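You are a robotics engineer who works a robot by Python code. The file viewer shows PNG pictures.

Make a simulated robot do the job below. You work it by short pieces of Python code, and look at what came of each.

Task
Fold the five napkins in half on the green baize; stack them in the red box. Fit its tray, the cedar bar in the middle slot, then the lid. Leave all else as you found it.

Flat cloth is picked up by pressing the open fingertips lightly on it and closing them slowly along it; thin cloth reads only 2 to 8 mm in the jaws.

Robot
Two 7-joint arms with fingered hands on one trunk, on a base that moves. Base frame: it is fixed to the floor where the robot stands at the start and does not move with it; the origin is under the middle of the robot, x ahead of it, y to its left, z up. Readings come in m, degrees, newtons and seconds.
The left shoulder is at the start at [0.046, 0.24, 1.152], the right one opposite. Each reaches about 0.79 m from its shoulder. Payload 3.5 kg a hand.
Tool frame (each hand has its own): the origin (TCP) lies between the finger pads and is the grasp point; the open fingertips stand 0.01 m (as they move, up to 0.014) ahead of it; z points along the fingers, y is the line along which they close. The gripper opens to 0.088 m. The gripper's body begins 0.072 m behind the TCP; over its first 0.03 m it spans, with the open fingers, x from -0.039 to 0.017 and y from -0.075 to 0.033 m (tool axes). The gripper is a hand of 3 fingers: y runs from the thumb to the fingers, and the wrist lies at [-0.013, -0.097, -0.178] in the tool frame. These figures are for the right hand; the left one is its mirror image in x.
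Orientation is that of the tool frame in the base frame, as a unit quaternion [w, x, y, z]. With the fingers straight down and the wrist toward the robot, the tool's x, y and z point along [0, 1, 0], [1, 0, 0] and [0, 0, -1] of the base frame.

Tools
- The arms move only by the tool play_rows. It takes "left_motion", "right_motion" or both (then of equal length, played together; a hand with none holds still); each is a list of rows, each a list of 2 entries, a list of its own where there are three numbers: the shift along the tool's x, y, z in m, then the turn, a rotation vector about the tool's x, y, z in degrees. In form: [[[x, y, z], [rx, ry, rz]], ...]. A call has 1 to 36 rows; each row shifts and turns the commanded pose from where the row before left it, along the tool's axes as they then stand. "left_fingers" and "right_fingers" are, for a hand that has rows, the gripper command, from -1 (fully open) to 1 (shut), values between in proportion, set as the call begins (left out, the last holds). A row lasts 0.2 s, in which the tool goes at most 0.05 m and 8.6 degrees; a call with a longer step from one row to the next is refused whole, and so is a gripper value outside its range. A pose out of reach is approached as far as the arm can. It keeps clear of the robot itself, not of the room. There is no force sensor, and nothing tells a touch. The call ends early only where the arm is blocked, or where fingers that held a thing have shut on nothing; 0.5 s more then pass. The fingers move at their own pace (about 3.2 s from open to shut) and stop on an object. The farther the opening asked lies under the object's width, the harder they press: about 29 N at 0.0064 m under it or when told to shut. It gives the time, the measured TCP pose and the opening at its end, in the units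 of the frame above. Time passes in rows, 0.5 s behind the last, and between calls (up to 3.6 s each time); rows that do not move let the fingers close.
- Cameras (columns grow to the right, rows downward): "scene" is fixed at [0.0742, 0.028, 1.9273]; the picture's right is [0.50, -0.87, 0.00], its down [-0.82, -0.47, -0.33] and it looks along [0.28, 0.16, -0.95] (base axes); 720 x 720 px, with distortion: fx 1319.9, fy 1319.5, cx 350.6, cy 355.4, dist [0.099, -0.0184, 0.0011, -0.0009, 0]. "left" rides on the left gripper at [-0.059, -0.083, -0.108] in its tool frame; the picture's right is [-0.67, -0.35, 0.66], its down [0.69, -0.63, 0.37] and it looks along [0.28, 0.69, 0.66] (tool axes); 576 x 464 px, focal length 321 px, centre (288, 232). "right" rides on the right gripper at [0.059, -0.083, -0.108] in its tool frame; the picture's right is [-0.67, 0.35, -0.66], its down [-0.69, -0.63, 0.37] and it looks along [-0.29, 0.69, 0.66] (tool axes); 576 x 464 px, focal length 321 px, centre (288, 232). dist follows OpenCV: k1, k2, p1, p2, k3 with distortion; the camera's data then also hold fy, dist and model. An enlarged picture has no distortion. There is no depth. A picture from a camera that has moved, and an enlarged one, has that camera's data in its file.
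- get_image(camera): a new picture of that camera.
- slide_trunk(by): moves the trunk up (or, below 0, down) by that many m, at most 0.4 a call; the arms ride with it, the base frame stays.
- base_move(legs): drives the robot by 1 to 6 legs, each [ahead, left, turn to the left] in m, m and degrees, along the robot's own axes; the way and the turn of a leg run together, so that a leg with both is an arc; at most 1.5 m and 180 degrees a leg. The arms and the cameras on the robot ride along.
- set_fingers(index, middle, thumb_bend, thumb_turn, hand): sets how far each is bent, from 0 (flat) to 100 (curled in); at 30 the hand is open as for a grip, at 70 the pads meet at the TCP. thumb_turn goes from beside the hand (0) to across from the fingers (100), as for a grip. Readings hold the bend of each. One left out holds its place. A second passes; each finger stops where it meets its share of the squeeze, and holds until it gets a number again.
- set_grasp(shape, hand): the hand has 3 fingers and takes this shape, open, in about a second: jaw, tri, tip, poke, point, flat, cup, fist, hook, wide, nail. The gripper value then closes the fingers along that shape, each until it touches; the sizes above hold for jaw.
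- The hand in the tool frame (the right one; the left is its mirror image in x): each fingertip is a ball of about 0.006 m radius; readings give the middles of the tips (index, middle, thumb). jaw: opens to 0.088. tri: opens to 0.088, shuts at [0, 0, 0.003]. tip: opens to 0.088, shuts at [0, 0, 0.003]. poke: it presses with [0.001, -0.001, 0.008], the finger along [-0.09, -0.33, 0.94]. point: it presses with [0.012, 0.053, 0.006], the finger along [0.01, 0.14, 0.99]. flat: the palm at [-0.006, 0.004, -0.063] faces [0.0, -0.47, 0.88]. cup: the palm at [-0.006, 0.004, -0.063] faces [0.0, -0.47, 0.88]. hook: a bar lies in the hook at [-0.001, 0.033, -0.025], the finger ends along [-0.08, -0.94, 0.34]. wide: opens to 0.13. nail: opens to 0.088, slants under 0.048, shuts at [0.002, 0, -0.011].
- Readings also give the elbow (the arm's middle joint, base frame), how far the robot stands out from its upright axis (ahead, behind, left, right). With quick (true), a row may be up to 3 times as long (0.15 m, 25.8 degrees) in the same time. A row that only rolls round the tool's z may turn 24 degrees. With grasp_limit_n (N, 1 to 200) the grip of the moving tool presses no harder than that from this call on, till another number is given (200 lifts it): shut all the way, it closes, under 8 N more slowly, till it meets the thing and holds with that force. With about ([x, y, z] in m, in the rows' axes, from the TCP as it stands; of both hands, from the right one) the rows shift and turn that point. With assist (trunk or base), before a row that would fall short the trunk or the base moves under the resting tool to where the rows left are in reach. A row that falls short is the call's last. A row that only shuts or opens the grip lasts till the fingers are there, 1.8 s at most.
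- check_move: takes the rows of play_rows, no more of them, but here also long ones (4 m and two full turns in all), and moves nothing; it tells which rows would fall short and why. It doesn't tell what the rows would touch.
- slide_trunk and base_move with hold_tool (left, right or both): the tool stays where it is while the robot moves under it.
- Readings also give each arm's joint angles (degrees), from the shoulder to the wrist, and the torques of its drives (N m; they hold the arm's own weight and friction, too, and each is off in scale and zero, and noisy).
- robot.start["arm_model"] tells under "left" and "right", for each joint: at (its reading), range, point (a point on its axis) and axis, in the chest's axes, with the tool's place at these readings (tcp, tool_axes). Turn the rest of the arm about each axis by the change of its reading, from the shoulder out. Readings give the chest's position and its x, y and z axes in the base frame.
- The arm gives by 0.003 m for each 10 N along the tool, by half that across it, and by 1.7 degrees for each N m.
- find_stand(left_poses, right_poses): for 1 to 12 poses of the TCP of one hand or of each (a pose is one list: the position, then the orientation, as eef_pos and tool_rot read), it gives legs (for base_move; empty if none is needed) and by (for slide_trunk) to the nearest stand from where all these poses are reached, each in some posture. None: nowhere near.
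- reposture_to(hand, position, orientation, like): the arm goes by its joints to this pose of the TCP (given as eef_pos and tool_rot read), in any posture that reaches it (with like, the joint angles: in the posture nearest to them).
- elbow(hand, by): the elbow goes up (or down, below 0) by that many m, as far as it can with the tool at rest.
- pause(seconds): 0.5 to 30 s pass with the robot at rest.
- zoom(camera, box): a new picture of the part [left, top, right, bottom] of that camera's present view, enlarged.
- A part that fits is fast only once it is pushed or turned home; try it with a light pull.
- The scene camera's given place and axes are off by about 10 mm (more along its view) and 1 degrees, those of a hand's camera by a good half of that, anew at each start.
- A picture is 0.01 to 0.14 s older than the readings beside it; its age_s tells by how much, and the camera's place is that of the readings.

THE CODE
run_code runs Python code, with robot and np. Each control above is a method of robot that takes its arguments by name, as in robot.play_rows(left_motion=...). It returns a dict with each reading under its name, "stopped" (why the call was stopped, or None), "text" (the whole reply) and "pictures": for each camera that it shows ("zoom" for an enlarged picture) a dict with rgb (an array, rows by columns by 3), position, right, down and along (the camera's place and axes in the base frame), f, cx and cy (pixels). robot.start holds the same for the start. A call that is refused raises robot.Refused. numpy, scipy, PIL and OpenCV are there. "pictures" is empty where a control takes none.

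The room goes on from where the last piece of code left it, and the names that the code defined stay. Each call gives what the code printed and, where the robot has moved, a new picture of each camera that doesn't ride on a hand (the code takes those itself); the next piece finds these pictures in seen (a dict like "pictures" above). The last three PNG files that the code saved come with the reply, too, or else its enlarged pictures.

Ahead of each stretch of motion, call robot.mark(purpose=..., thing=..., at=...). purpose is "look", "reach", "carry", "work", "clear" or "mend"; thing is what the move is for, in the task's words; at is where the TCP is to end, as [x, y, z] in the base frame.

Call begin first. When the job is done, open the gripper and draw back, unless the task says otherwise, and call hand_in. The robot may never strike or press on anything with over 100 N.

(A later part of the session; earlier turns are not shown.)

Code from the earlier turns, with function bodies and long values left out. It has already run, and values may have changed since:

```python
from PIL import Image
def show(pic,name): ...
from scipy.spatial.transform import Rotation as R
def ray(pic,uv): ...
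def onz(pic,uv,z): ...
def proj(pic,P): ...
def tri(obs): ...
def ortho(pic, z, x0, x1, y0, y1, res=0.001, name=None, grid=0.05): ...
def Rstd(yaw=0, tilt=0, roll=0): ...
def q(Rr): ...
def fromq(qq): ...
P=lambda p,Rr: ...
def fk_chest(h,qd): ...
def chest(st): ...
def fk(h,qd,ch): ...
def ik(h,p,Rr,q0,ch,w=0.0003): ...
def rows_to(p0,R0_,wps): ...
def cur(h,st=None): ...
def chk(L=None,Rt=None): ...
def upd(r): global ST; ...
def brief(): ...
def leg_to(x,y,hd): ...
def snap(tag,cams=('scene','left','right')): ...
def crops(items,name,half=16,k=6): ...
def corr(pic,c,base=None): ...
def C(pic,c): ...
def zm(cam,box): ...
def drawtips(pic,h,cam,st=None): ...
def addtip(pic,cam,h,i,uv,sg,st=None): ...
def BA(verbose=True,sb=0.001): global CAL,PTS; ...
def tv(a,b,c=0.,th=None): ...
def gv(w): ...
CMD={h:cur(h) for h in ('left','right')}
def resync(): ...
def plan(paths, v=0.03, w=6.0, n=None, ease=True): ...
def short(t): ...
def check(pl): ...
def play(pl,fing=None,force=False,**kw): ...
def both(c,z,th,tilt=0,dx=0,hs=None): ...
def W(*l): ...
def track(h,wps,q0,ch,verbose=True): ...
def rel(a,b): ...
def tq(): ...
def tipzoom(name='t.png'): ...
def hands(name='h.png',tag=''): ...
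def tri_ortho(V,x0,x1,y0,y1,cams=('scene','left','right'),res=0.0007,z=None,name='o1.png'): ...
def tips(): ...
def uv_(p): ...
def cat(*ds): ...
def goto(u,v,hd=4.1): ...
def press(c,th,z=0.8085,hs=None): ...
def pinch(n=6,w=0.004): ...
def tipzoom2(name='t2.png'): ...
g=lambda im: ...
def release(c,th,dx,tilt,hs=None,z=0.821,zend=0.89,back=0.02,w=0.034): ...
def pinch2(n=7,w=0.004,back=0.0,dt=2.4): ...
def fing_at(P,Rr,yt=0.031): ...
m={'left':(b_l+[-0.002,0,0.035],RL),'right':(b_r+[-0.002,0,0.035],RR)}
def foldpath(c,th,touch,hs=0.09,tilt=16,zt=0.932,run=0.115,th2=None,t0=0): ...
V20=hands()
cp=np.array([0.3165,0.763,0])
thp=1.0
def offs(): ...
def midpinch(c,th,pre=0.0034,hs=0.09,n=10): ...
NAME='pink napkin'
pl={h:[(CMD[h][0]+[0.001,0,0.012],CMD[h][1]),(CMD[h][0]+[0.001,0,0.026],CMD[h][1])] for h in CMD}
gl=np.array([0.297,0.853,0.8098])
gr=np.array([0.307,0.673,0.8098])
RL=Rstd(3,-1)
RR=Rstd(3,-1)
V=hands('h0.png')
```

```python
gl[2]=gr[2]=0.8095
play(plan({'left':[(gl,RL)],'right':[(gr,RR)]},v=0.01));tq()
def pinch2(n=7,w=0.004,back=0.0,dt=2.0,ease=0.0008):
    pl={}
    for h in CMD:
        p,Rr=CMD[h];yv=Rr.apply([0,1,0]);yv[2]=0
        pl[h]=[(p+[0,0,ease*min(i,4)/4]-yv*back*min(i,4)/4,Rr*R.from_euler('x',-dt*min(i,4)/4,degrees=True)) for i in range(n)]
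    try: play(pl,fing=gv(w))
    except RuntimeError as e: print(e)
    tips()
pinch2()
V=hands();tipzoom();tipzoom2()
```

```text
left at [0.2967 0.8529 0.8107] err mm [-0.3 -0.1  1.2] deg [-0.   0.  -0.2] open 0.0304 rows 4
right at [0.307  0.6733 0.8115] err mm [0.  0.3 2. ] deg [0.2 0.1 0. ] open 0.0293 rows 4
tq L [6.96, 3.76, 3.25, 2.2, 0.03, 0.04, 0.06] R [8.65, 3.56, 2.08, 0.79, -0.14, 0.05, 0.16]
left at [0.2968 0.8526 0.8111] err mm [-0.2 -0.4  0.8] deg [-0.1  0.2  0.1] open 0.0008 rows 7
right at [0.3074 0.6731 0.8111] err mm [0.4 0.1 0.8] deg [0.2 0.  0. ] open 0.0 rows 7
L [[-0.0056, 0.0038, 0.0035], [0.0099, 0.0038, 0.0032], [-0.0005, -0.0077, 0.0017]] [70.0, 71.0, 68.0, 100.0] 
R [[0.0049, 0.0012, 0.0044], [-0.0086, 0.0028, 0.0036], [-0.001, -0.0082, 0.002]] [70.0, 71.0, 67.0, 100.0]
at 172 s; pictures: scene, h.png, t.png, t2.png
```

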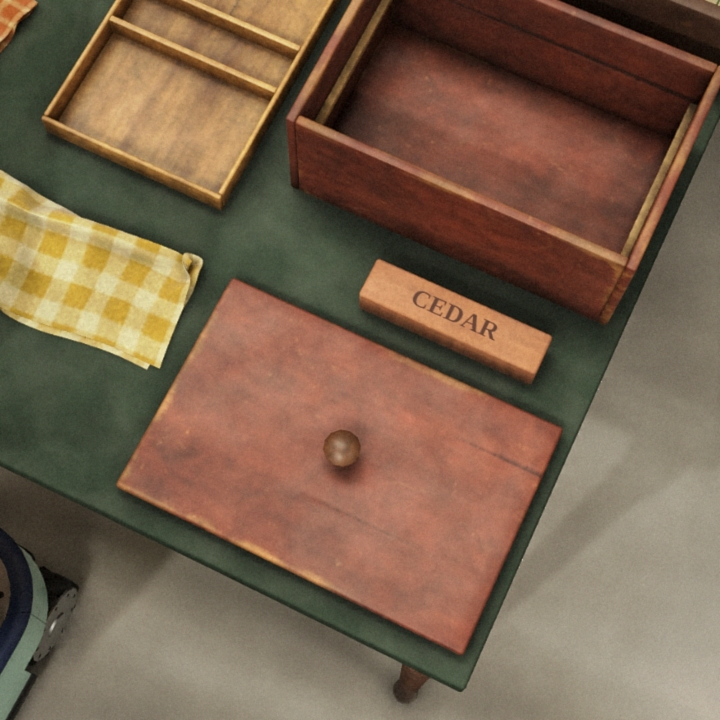

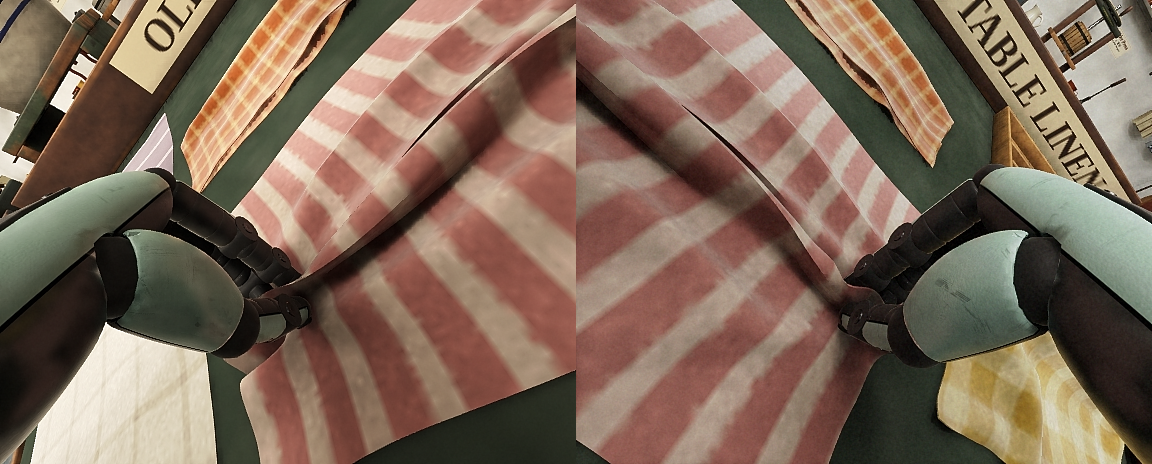

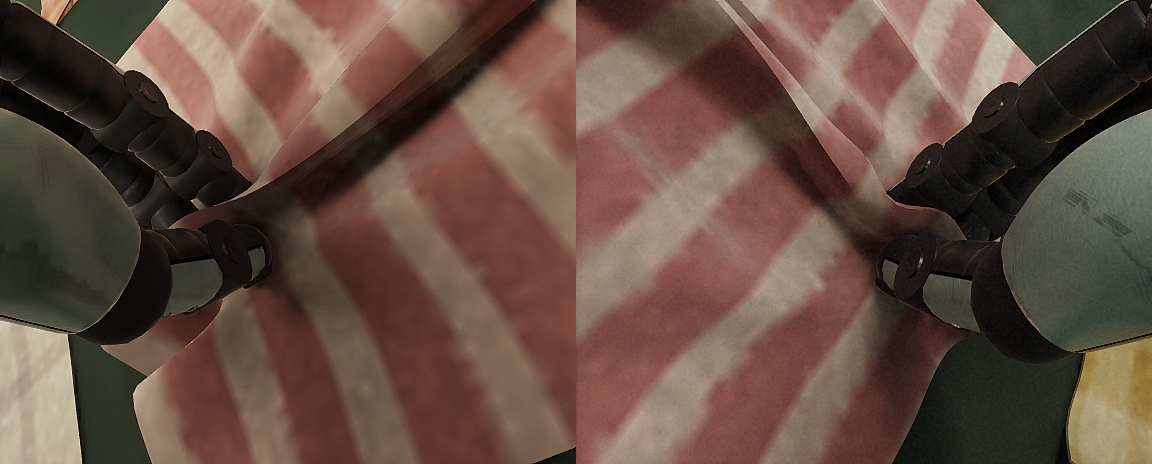

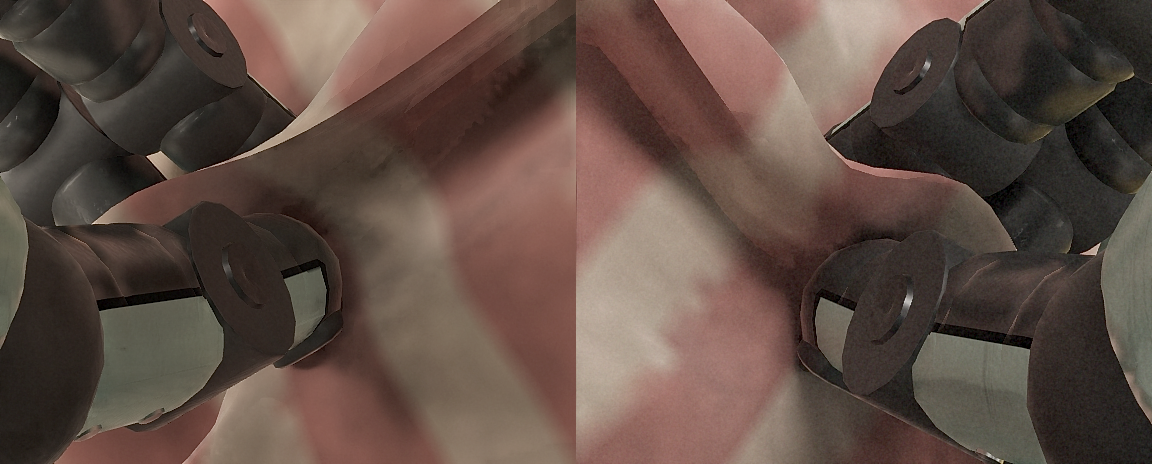

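```python
robot.mark(purpose='work',thing='pink napkin',at=[0.39,0.862,0.821])
cp=np.array([0.302,0.763,0]);thp=3.0
up,lay=foldpath(cp,thp,-0.025,hs=0.092,t0=15,tilt=18,zt=0.935,run=0.12,th2=3.5)
print(check(cat(up,lay)))
play(plan(up,v=0.018));tips()
V=hands()
```

```text
every row is in reach
left at [0.2717 0.8553 0.9343] err mm [ 0.4  0.  -0.7] deg [-0.1 -0.1  0. ] open 0.0008 rows 9
right at [0.283  0.6668 0.9343] err mm [ 0.2 -0.8 -0.7] deg [ 0.2 -0.2  0.1] open 0.0 rows 9
L [[-0.0051, 0.0039, 0.0034], [0.0099, 0.0038, 0.0032], [-0.0002, -0.0092, 0.0014]] [70.0, 71.0, 68.0, 100.0] 
R [[0.0056, 0.0028, 0.0022], [-0.0094, 0.001, 0.003], [0.0001, -0.0097, 0.0029]] [70.0, 71.0, 67.0, 100.0]
at 175 s; pictures: scene, h.png
```

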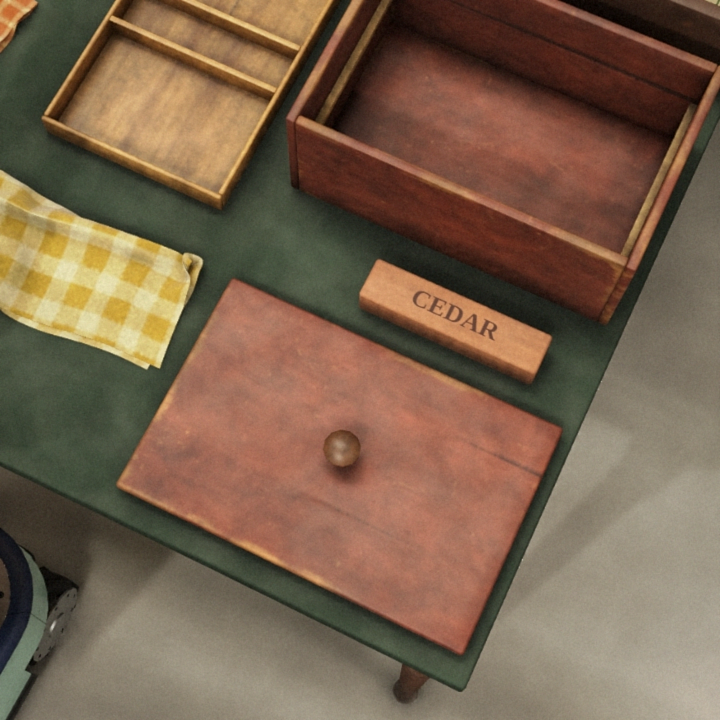

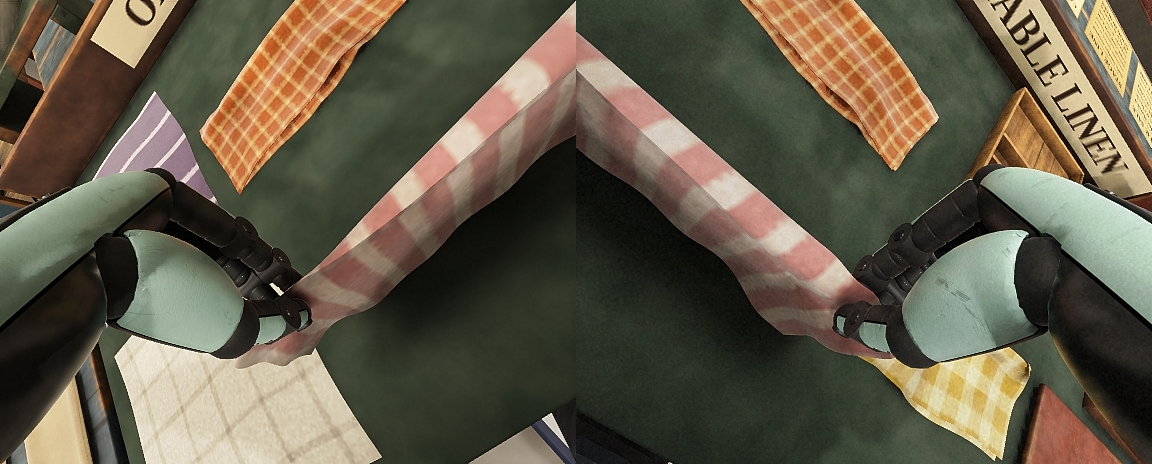

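```python
play(plan(lay,v=0.018,w=4))
V=hands('h1.png')
robot.mark(purpose='clear',thing='pink napkin',at=[0.34,0.86,0.89])
release(cp,3.5,0.095,18,hs=0.094,back=0.055,w=0.036)
V21=hands();tri_ortho(V21,0.22,0.48,0.60,0.92,cams=('left','right'),res=0.0006)
```

```text
left at [0.3914 0.8625 0.8199] err mm [ 0.3 -0.1 -1.1] deg [-0.2 -0.  -0. ] open 0.0008 rows 11
right at [0.4026 0.6746 0.8205] err mm [ 0.  -0.4 -0.5] deg [ 0.1 -0.1  0.1] open 0.0 rows 11
left at [0.3368 0.8593 0.8887] err mm [ 0.6  0.  -1.3] deg [-0.2 -0.  -0. ] open 0.035 rows 13
right at [0.3478 0.6711 0.8893] err mm [ 0.1 -0.5 -0.7] deg [0.2 0.  0.1] open 0.0342 rows 13
at 182 s; pictures: scene, h1.png, h.png, o1.png
```

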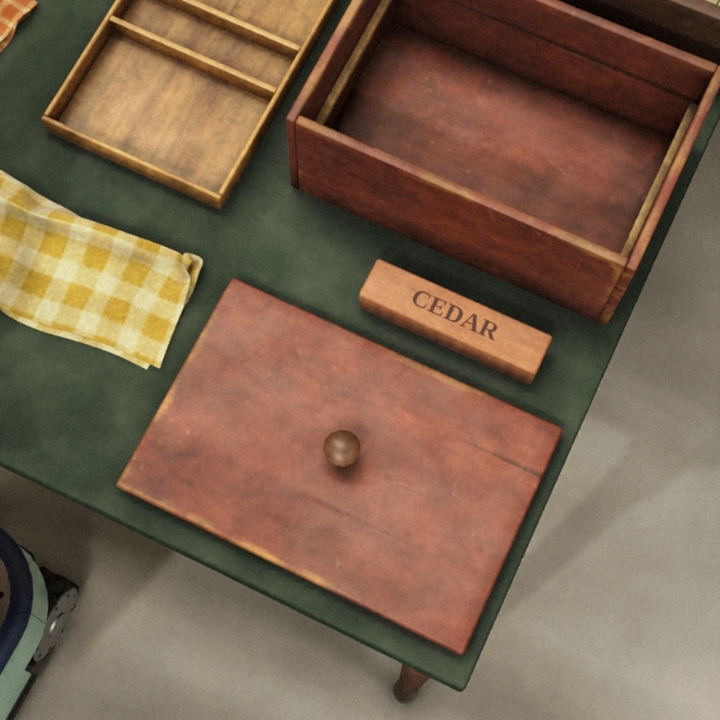

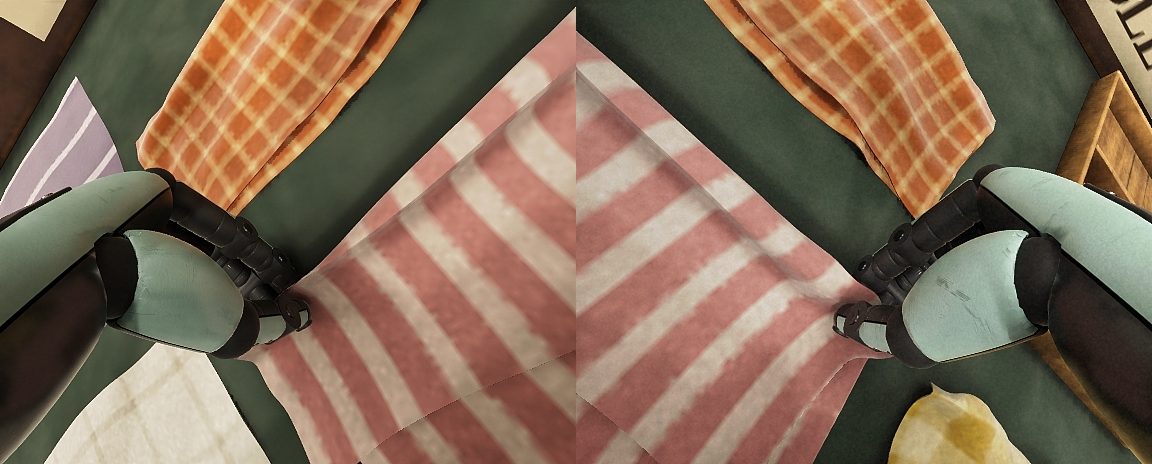

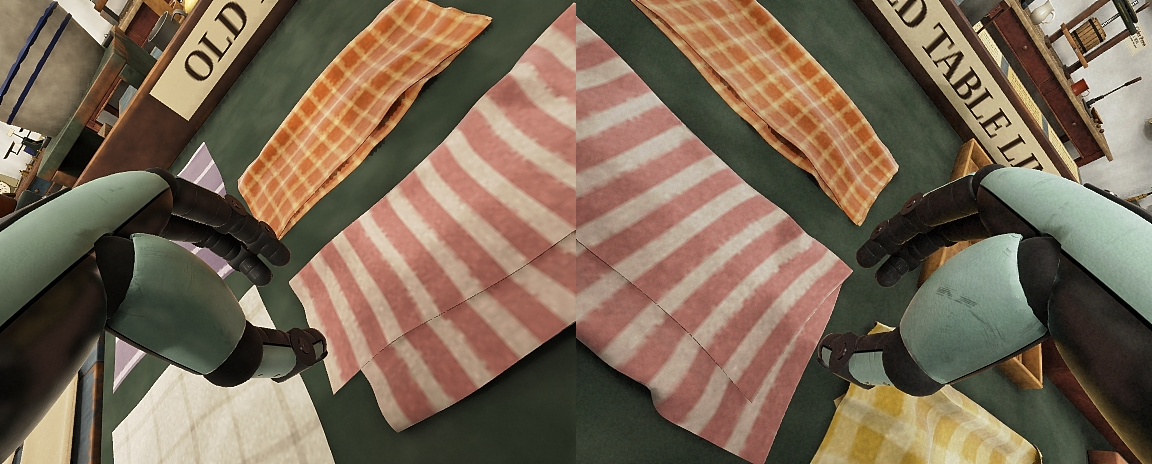

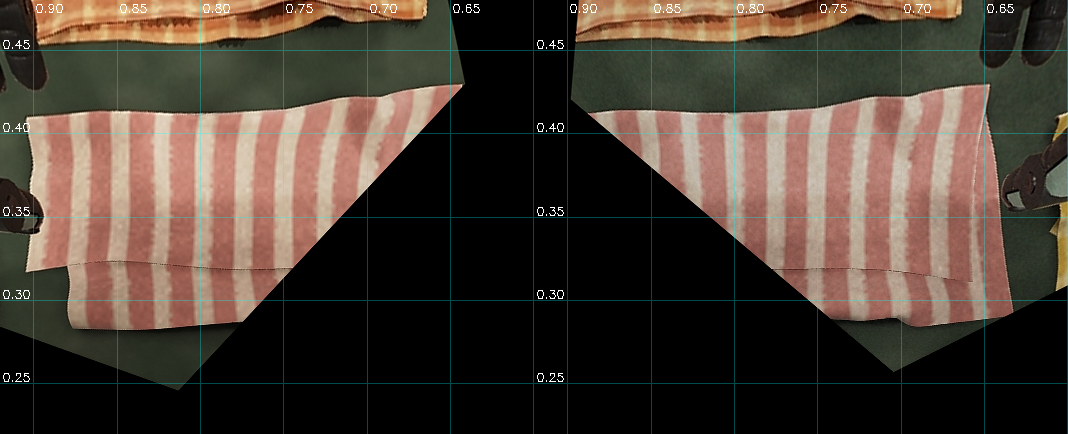

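```python
a=zm('left',[320,320,500,464]);b=zm('right',[30,330,210,464]);Image.fromarray(g(np.hstack([a['rgb'],b['rgb']]))).save('z.png')
```

```text
at 182 s; pictures: z.png
```

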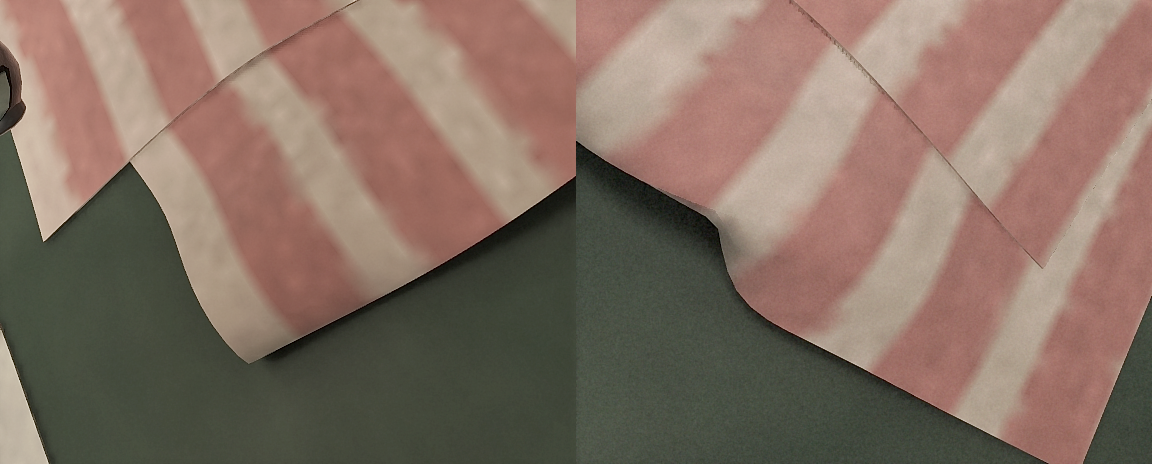

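```python
robot.mark(purpose='work',thing='pink napkin',at=[0.28,0.855,0.815])
RL=Rstd(3,10);RR=Rstd(3,10);yt=0.0235
a_l=fing_at((0.350,0.880),RL,yt)+[0,0,0.001];a_r=fing_at((0.345,0.684),RR,yt)+[0,0,0.001]
b_l=a_l+[-0.050,-0.020,0];b_r=a_r+[-0.024,-0.022,0]
print(check({'left':[(a_l,RL),(b_l,RL)],'right':[(a_r,RR),(b_r,RR)]}))
play(plan({'left':[(a_l+[0,0,0.018],RL),(a_l,RL)],'right':[(a_r+[0,0,0.018],RR),(a_r,RR)]},v=0.014,w=3));tq()
play(plan({'left':[(b_l,RL)],'right':[(b_r,RR)]},v=0.008));tq()
V=hands();tri_ortho(V,0.22,0.46,0.60,0.92,cams=('left','right'),res=0.0006)
```

```text
every row is in reach
left at [0.3282 0.8786 0.815 ] err mm [ 0.7 -0.2  1.5] deg [-0.1 -0.3  0. ] open 0.0353 rows 7
right at [0.323  0.6828 0.8148] err mm [ 0.5 -0.   1.3] deg [ 0.  -0.5  0. ] open 0.035 rows 7
tq L [6.12, 2.68, 1.9, 1.6, 0.4, 0.33, 0.03] R [9.22, 3.05, 3.26, 0.47, -0.01, -0.27, 0.14]
left at [0.279  0.8589 0.8152] err mm [1.5 0.1 1.7] deg [-0.1 -0.5  0. ] open 0.0376 rows 8
right at [0.2999 0.6613 0.8152] err mm [1.4 0.5 1.7] deg [ 0.3 -0.6 -0. ] open 0.0353 rows 8
tq L [3.44, 3.11, 0.98, 1.68, 0.64, 0.31, 0.0] R [8.49, 2.92, 1.94, 1.62, 0.72, -0.17, -0.03]
at 186 s; pictures: scene, h.png, o1.png
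```

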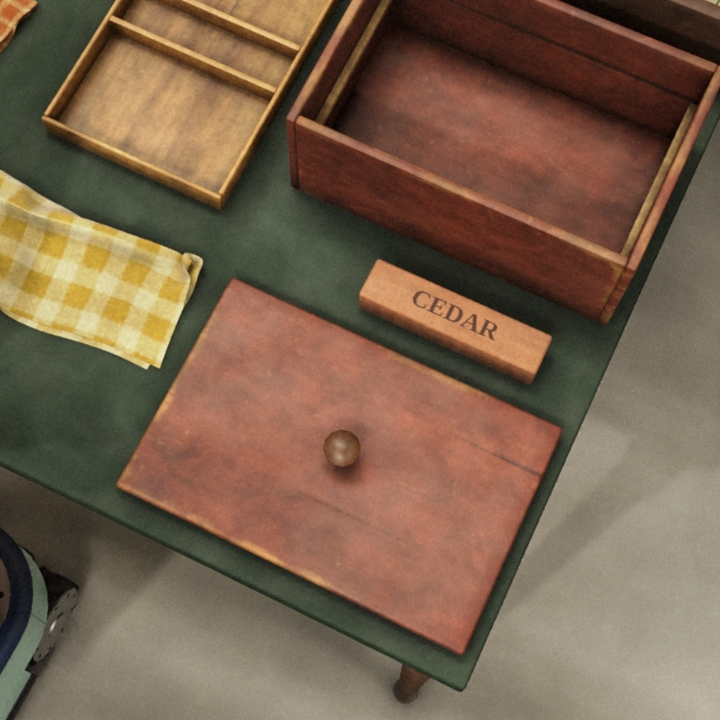

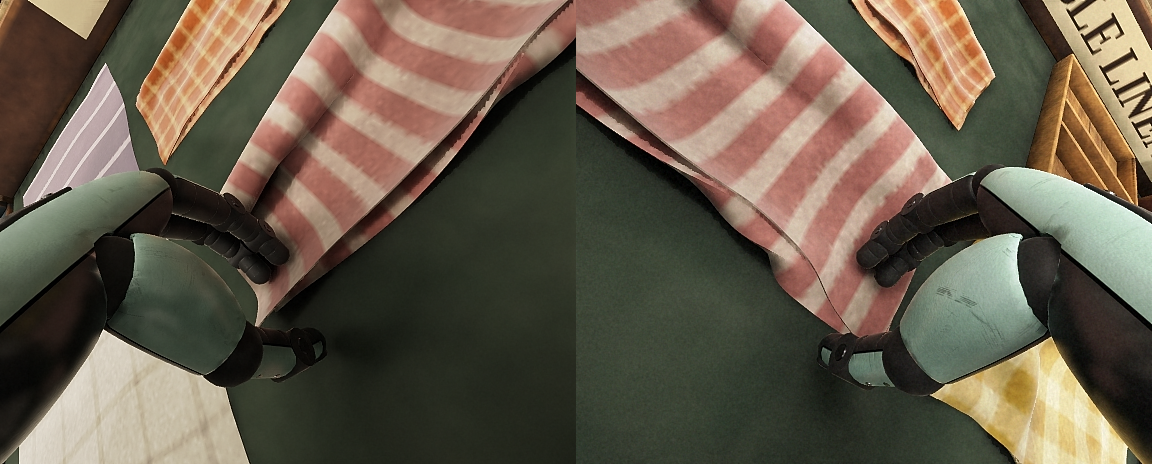

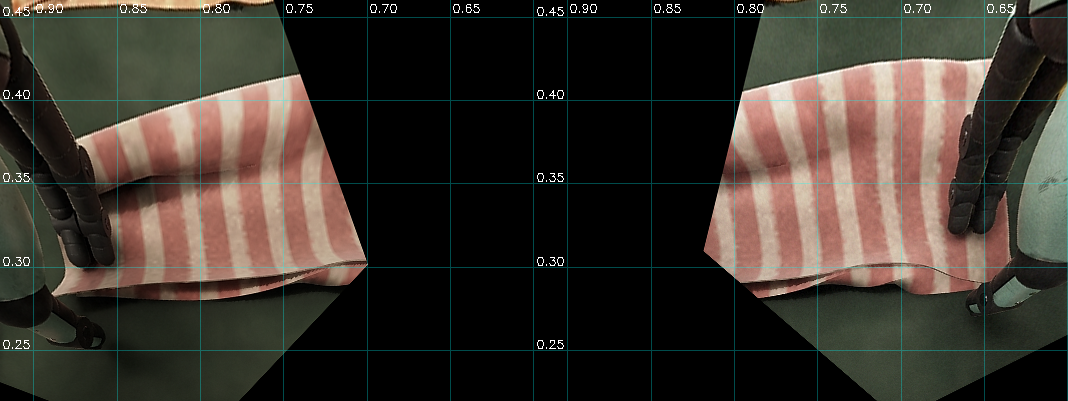

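```python
robot.mark(purpose='mend',thing='pink napkin',at=[0.365,0.856,0.811])
play(plan({'left':[(b_l+[0.002,0,0.035],RL),(np.array([0.345,0.855,0.875]),Rstd(10,2))],'right':[(b_r+[0.002,0,0.035],RR),(np.array([0.385,0.67,0.875]),Rstd(6,2))]},v=0.02,w=3),fing=gv(0.028))
V22=hands();tri_ortho(V22,0.24,0.46,0.60,0.92,cams=('left','right'),res=0.0005)
a=zm('left',[240,160,576,430]);b=zm('right',[0,160,336,430]);Image.fromarray(np.hstack([a['rgb'],b['rgb']])).save('z.png')
```

```text
left at [0.3455 0.855  0.8741] err mm [ 0.5  0.  -0.9] deg [ 0.1  0.  -0.1] open 0.027 rows 8
right at [0.385  0.6689 0.8751] err mm [ 0.  -1.1  0.1] deg [ 0.1  0.3 -0. ] open 0.0281 rows 8
at 188 s; pictures: scene, h.png, o1.png, z.png
```

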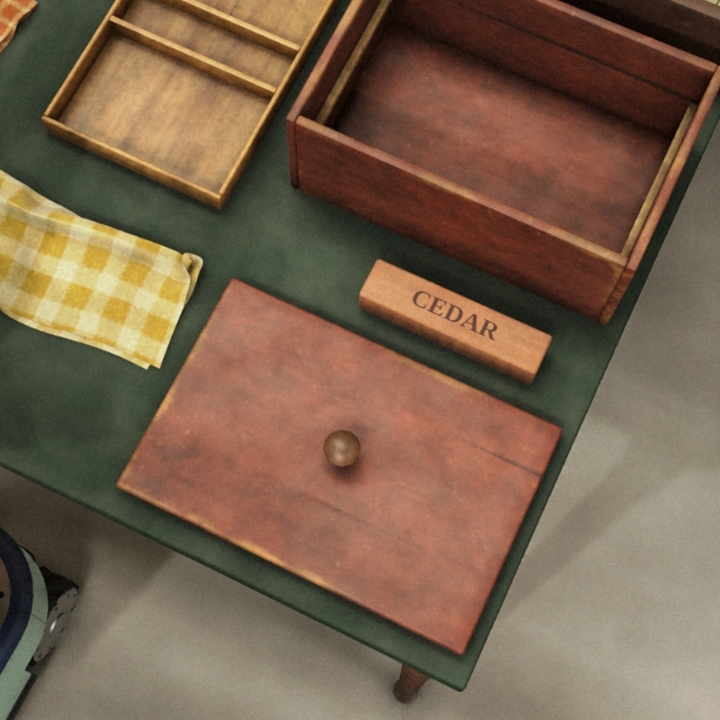

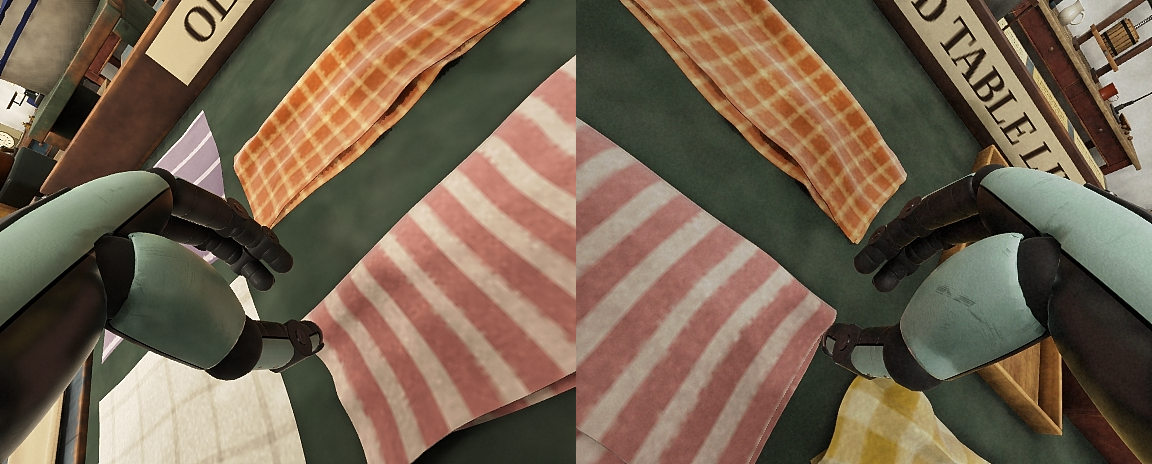

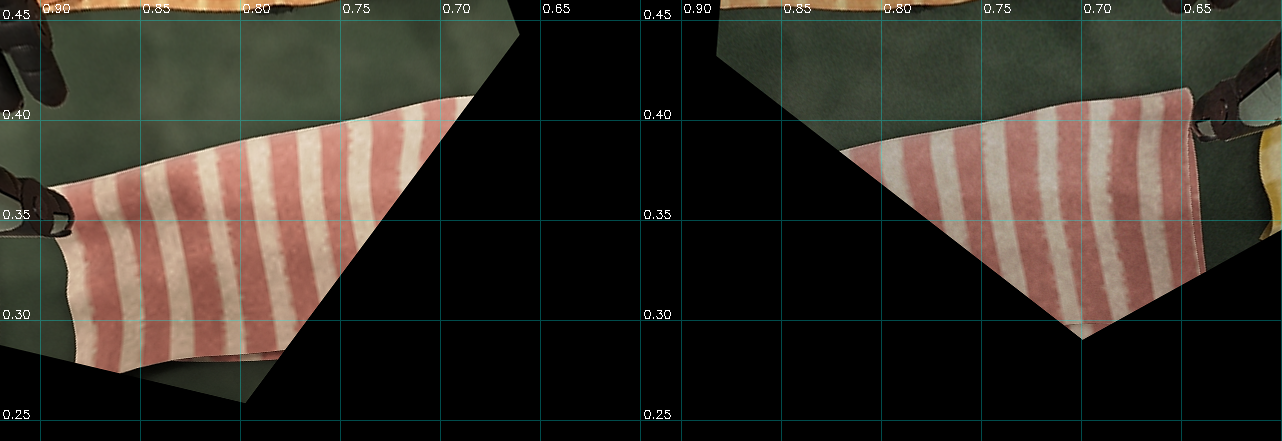

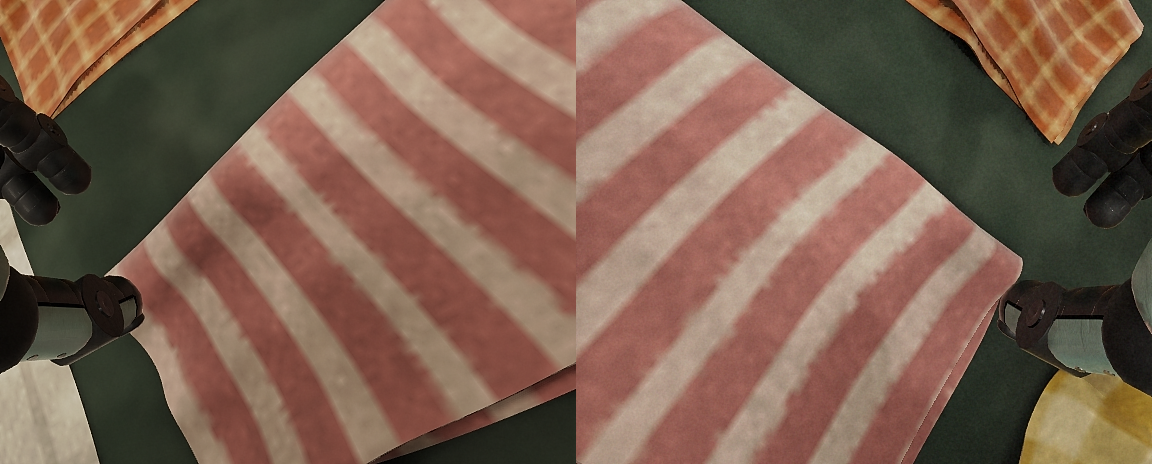

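```python
def foldgrasp(fl,fr,yl,yr,w=0.028,inset=0.008,pre=0.0016,back=0.005):
    o=offs()
    G={'left':(np.r_[fl,0.811-pre]-tv(inset,0,0,yl)-o['left'],Rstd(yl,-1)),'right':(np.r_[fr,0.811-pre]-tv(inset,0,0,yr)-o['right'],Rstd(yr,-0.7))}
    U={h:(G[h][0]+[0,0,0.022],G[h][1]) for h in G}
    play(plan(W(U,G),v=0.014,w=4),fing=gv(w));tq()
    tipzoom('t0.png')
    pinch2(back=back)
foldgrasp((0.369,0.868),(0.409,0.673),11,9)
V=hands();tipzoom();
```

```text
left at [0.3604 0.8654 0.8115] err mm [-0.2 -1.1  1.2] deg [-0.2 -0.1 -0.3] open 0.027 rows 6
right at [0.4011 0.6723 0.8113] err mm [ 0.  -0.5  2. ] deg [ 0.3 -0.1  0.1] open 0.0285 rows 6
tq L [6.89, 2.93, 2.85, 1.25, 0.2, -0.01, 0.0] R [10.33, 3.79, 3.0, -0.73, -0.01, -0.08, 0.06]
left at [0.3565 0.865  0.8113] err mm [ 0.8 -0.5  0.2] deg [-0.1  0.1 -0. ] open 0.0 rows 7
right at [0.3971 0.6716 0.8109] err mm [ 0.9 -0.5  0.8] deg [0.  0.  0.1] open 0.0034 rows 7
L [[-0.0049, 0.0061, 0.0034], [0.0088, 0.0026, 0.0032], [-0.0026, -0.0079, 0.002]] [68.0, 71.0, 68.0, 100.0] 
R [[0.0047, 0.0044, 0.0027], [-0.0092, 0.0051, 0.0027], [-0.0001, -0.0067, 0.002]] [70.0, 70.0, 67.0, 100.0]
at 192 s; pictures: scene, t0.png, h.png, t.png
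```

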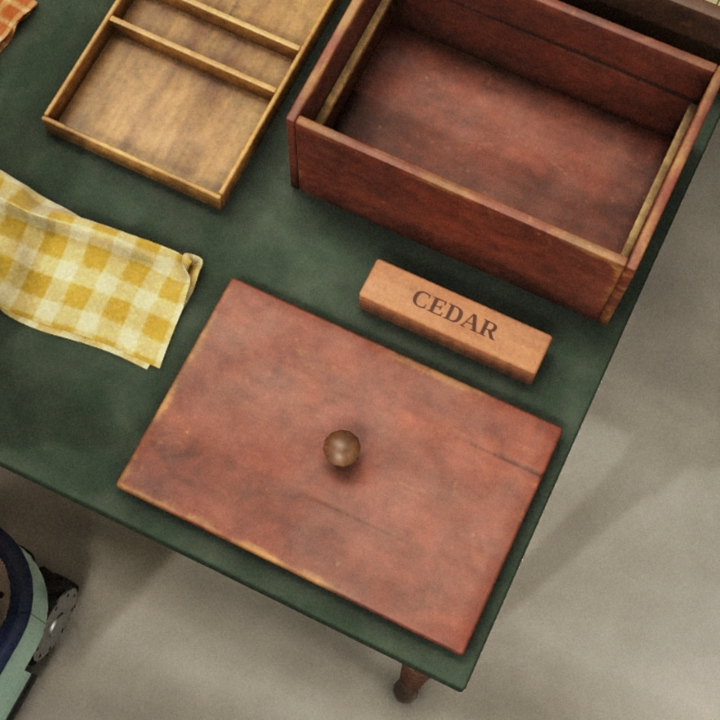

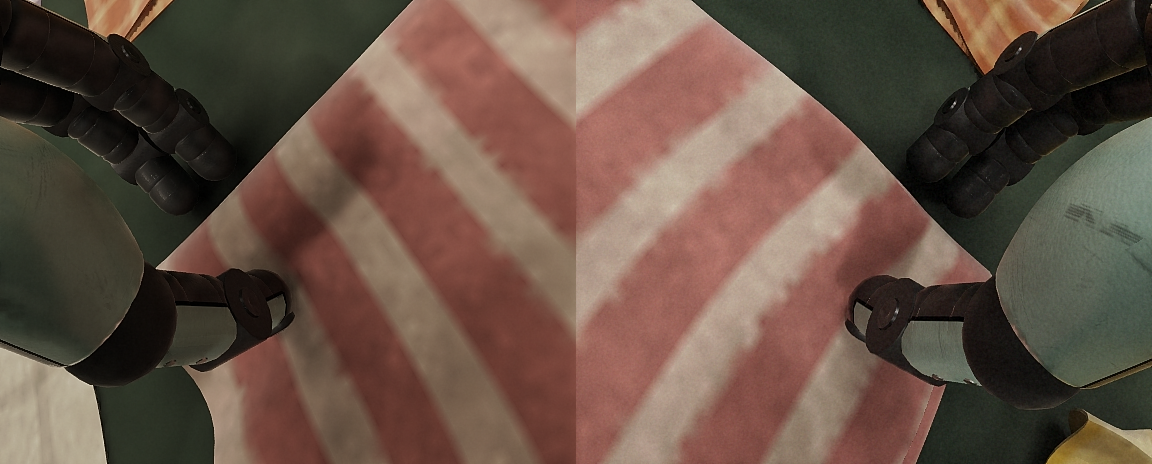

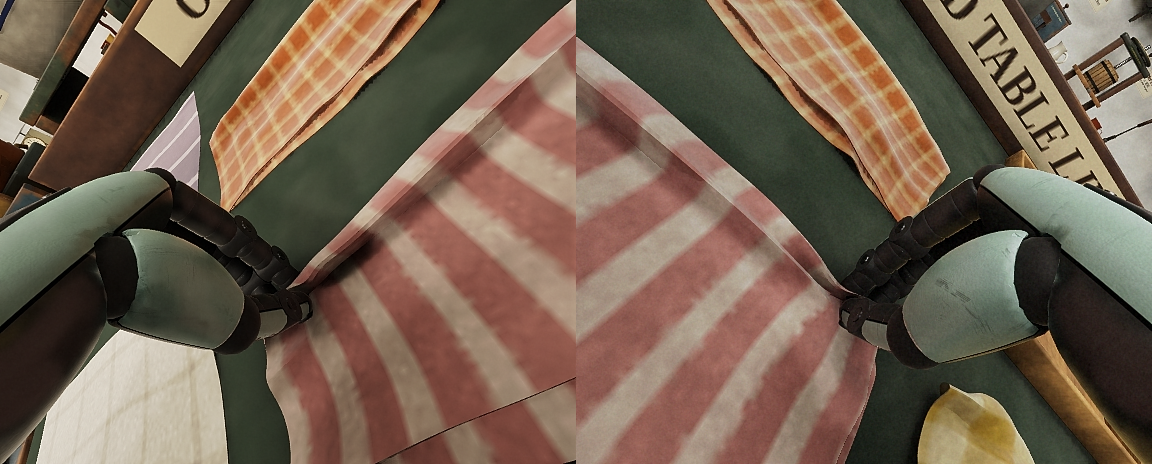

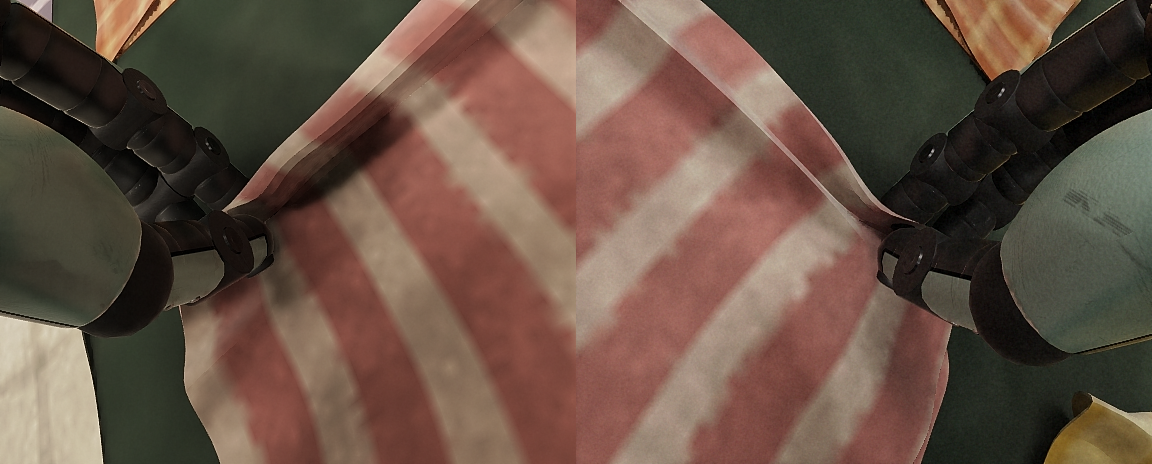

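```python
tipzoom2()
```

```text
at 192 s; pictures: t2.png
```

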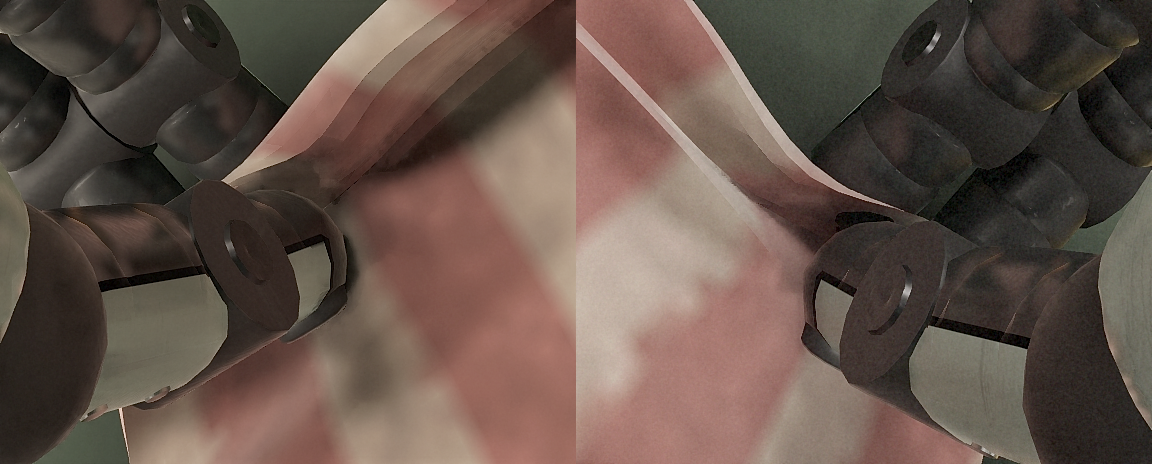

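```python
def deeper(hs_=('left','right'),w=0.028,backs=0.006,pre=0.0016):
    B={h:(CMD[h][0]-CMD[h][1].apply([0,1,0])*[1,1,0]*backs,CMD[h][1]*R.from_euler('x',2,degrees=True)) for h in hs_}
    seq=[]
    for s,dz in [(0,0.001),(0.1,0.006),(0.4,0.012),(0.8,0.013),(1,0.011),(1,0.005),(1,-0.0008)]:
        seq.append({h:(CMD[h][0]+(B[h][0]-CMD[h][0])*s+[0,0,dz],B[h][1]) for h in hs_})
    play(W(*seq),fing=gv(w));tipzoom('t0.png')
    pl={}
    for h in hs_:
        p,Rr=CMD[h];pl[h]=[(p+[0,0,0.0008*min(i,4)/4],Rr*R.from_euler('x',-2*min(i,4)/4,degrees=True)) for i in range(7)]
    try: play(pl,fing=gv(0.004))
    except RuntimeError as e: print(e)
    tips()
deeper(backs=0.004)
tipzoom();tipzoom2()
```

```text
left at [0.3523 0.8643 0.8117] err mm [ 0.5 -0.5  1.4] deg [-0.1 -0.4  0. ] open 0.0258 rows 7
right at [0.3918 0.6708 0.8114] err mm [-0.4 -0.6  2.1] deg [0.1 0.1 0. ] open 0.0262 rows 7
left at [0.3527 0.8644 0.8113] err mm [ 0.9 -0.4  0.2] deg [-0.2  0.1 -0. ] open 0.0011 rows 7
right at [0.3925 0.6708 0.8114] err mm [ 0.3 -0.6  1.3] deg [ 0.  -0.1  0. ] open 0.0008 rows 7
L [[-0.0057, 0.0046, 0.0041], [0.0098, 0.0056, 0.003], [-0.0007, -0.0073, 0.0021]] [70.0, 70.0, 68.0, 100.0] 
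R [[0.0051, 0.0052, 0.0034], [-0.0087, 0.0052, 0.0028], [0.0002, -0.0069, 0.0026]] [70.0, 70.0, 68.0, 100.0]
at 197 s; pictures: scene, t0.png, t.png, t2.png
```

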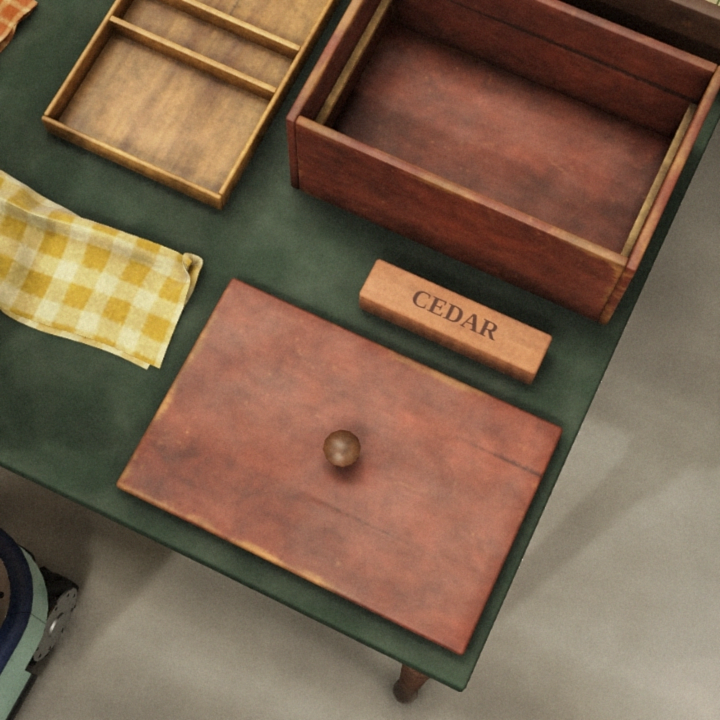

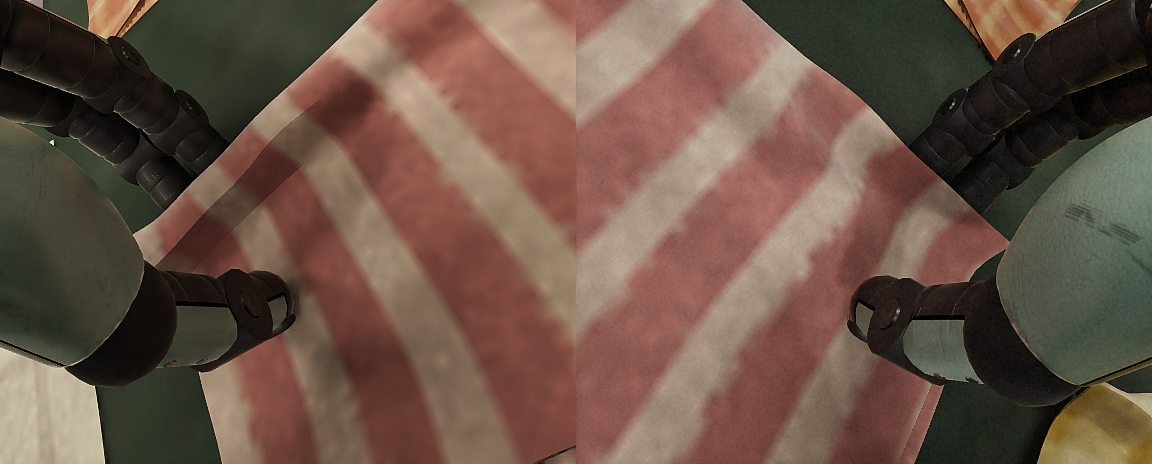

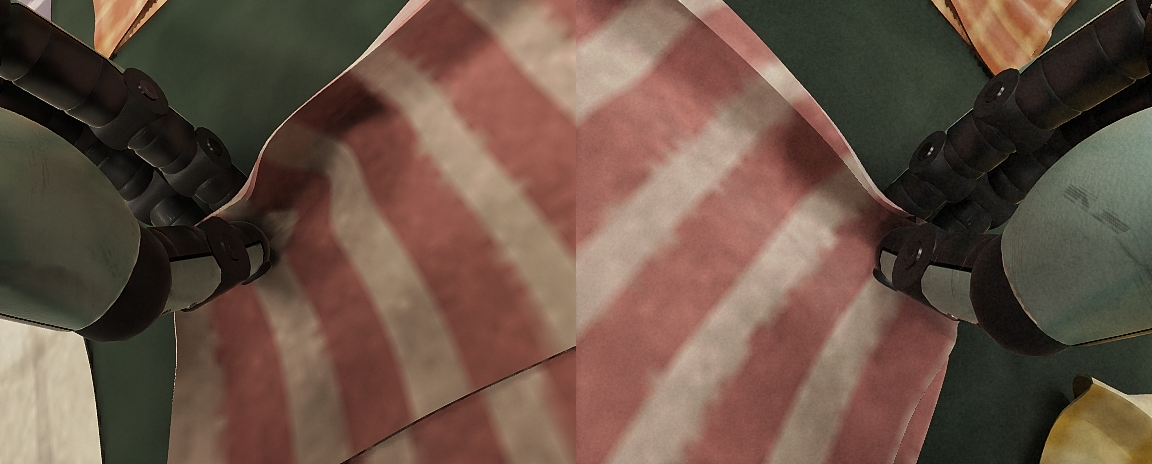

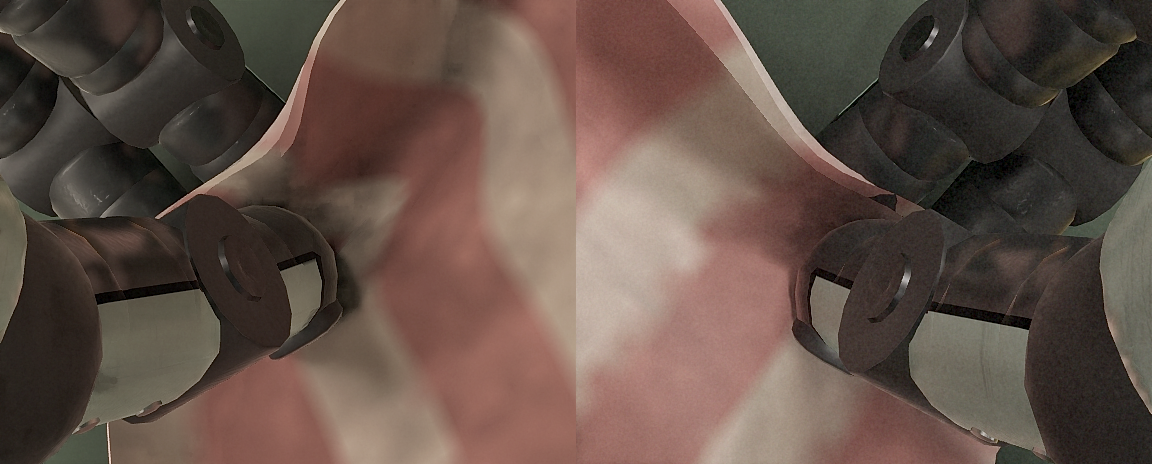

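```python
pl_,pr_=CMD['left'][0],CMD['right'][0];c6=(pl_+pr_)/2;h6=np.linalg.norm((pl_-pr_)[:2])/2;print(c6,h6)
play(plan(W(both(c6,0.845,10,0,-0.006,h6),both(c6,0.89,8,5,-0.025,h6)),v=0.014));tips()
V=hands();tipzoom2()
```

```text
[0.372  0.7681 0.8106] 0.09874576798253366
left at [0.3345 0.8624 0.8888] err mm [ 1.  -0.  -1.2] deg [-0.1 -0.1  0. ] open 0.0011 rows 8
right at [0.3616 0.6665 0.89  ] err mm [ 0.6 -0.3  0. ] deg [ 0.   0.  -0.1] open 0.0008 rows 8
L [[-0.0048, 0.0039, 0.003], [0.0096, 0.0066, 0.0038], [-0.0007, -0.0091, 0.0026]] [70.0, 70.0, 68.0, 100.0] 
R [[0.0059, 0.0025, 0.0041], [-0.0087, 0.0052, 0.0028], [0.0003, -0.0088, 0.002]] [70.0, 70.0, 67.0, 100.0]
at 199 s; pictures: scene, h.png, t2.png
```

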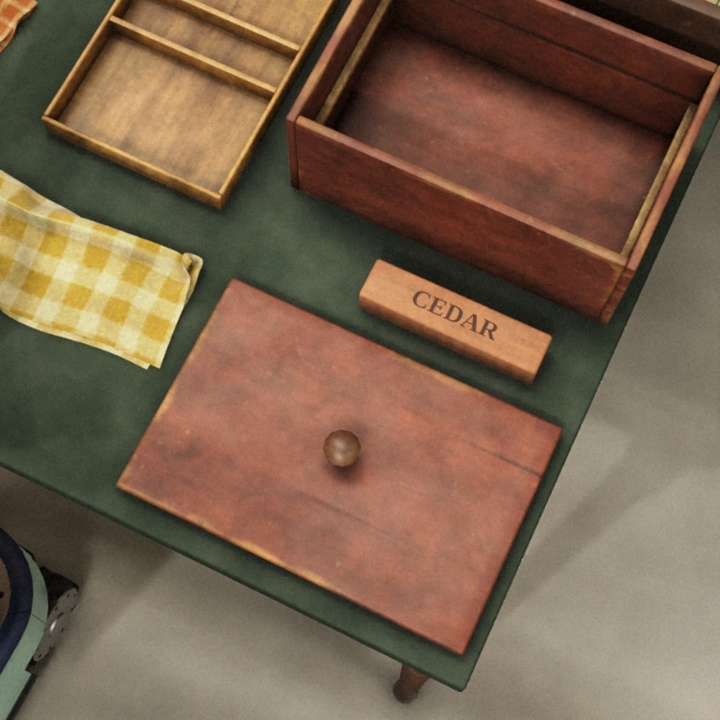

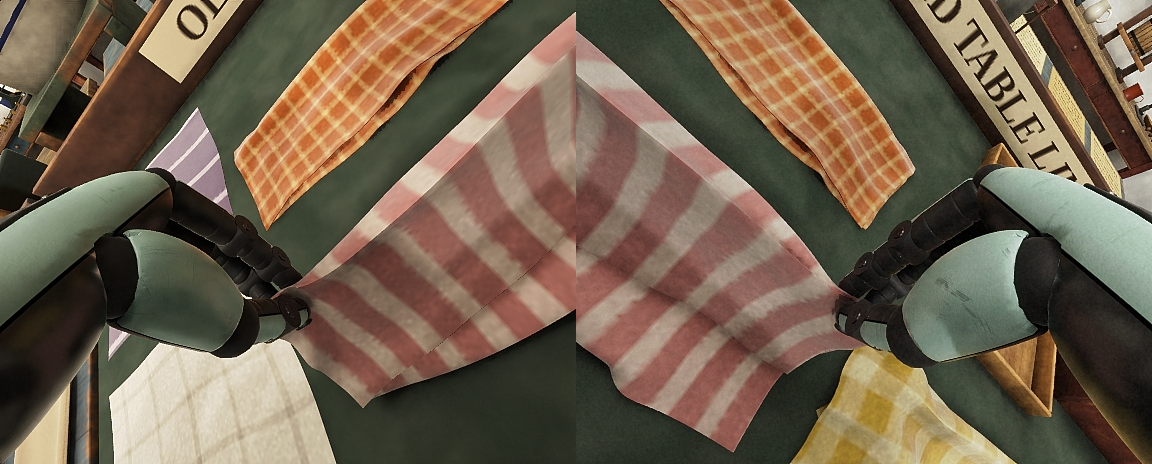

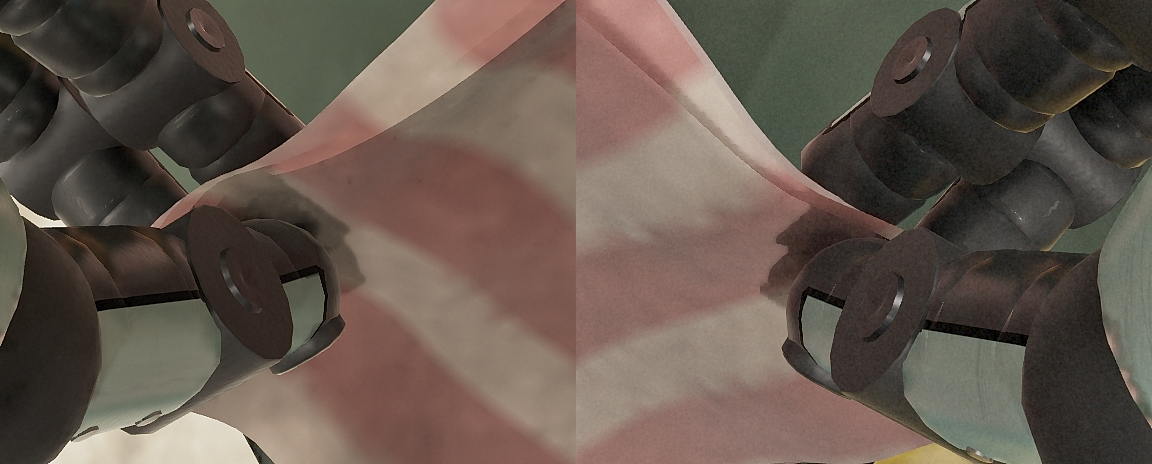

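```python
c7=np.array([0.275,0.765,0])
up=W(both(c7,0.94,6,12,0.045,h6),both(c7,0.975,4,19,0,h6))
lay=W(both(c7,0.95,4,19,0.01,h6),both(c7,0.915,4,19,0.04,h6),both(c7,0.875,4,19,0.08,h6),both(c7,0.845,4,19,0.112,h6),both(c7,0.821,4,19,0.138,h6))
print(check(cat(up,lay)))
play(plan(up,v=0.018));V=hands('h0.png')
```

```text
every row is in reach
left at [0.268  0.8633 0.9735] err mm [-0.1 -0.2 -1.5] deg [-0.1 -0.1  0.3] open 0.0004 rows 8
right at [0.2823 0.6654 0.9741] err mm [ 0.4 -1.1 -0.9] deg [-0.2 -0.1 -0. ] open 0.0008 rows 8
at 201 s; pictures: scene, h0.png
```

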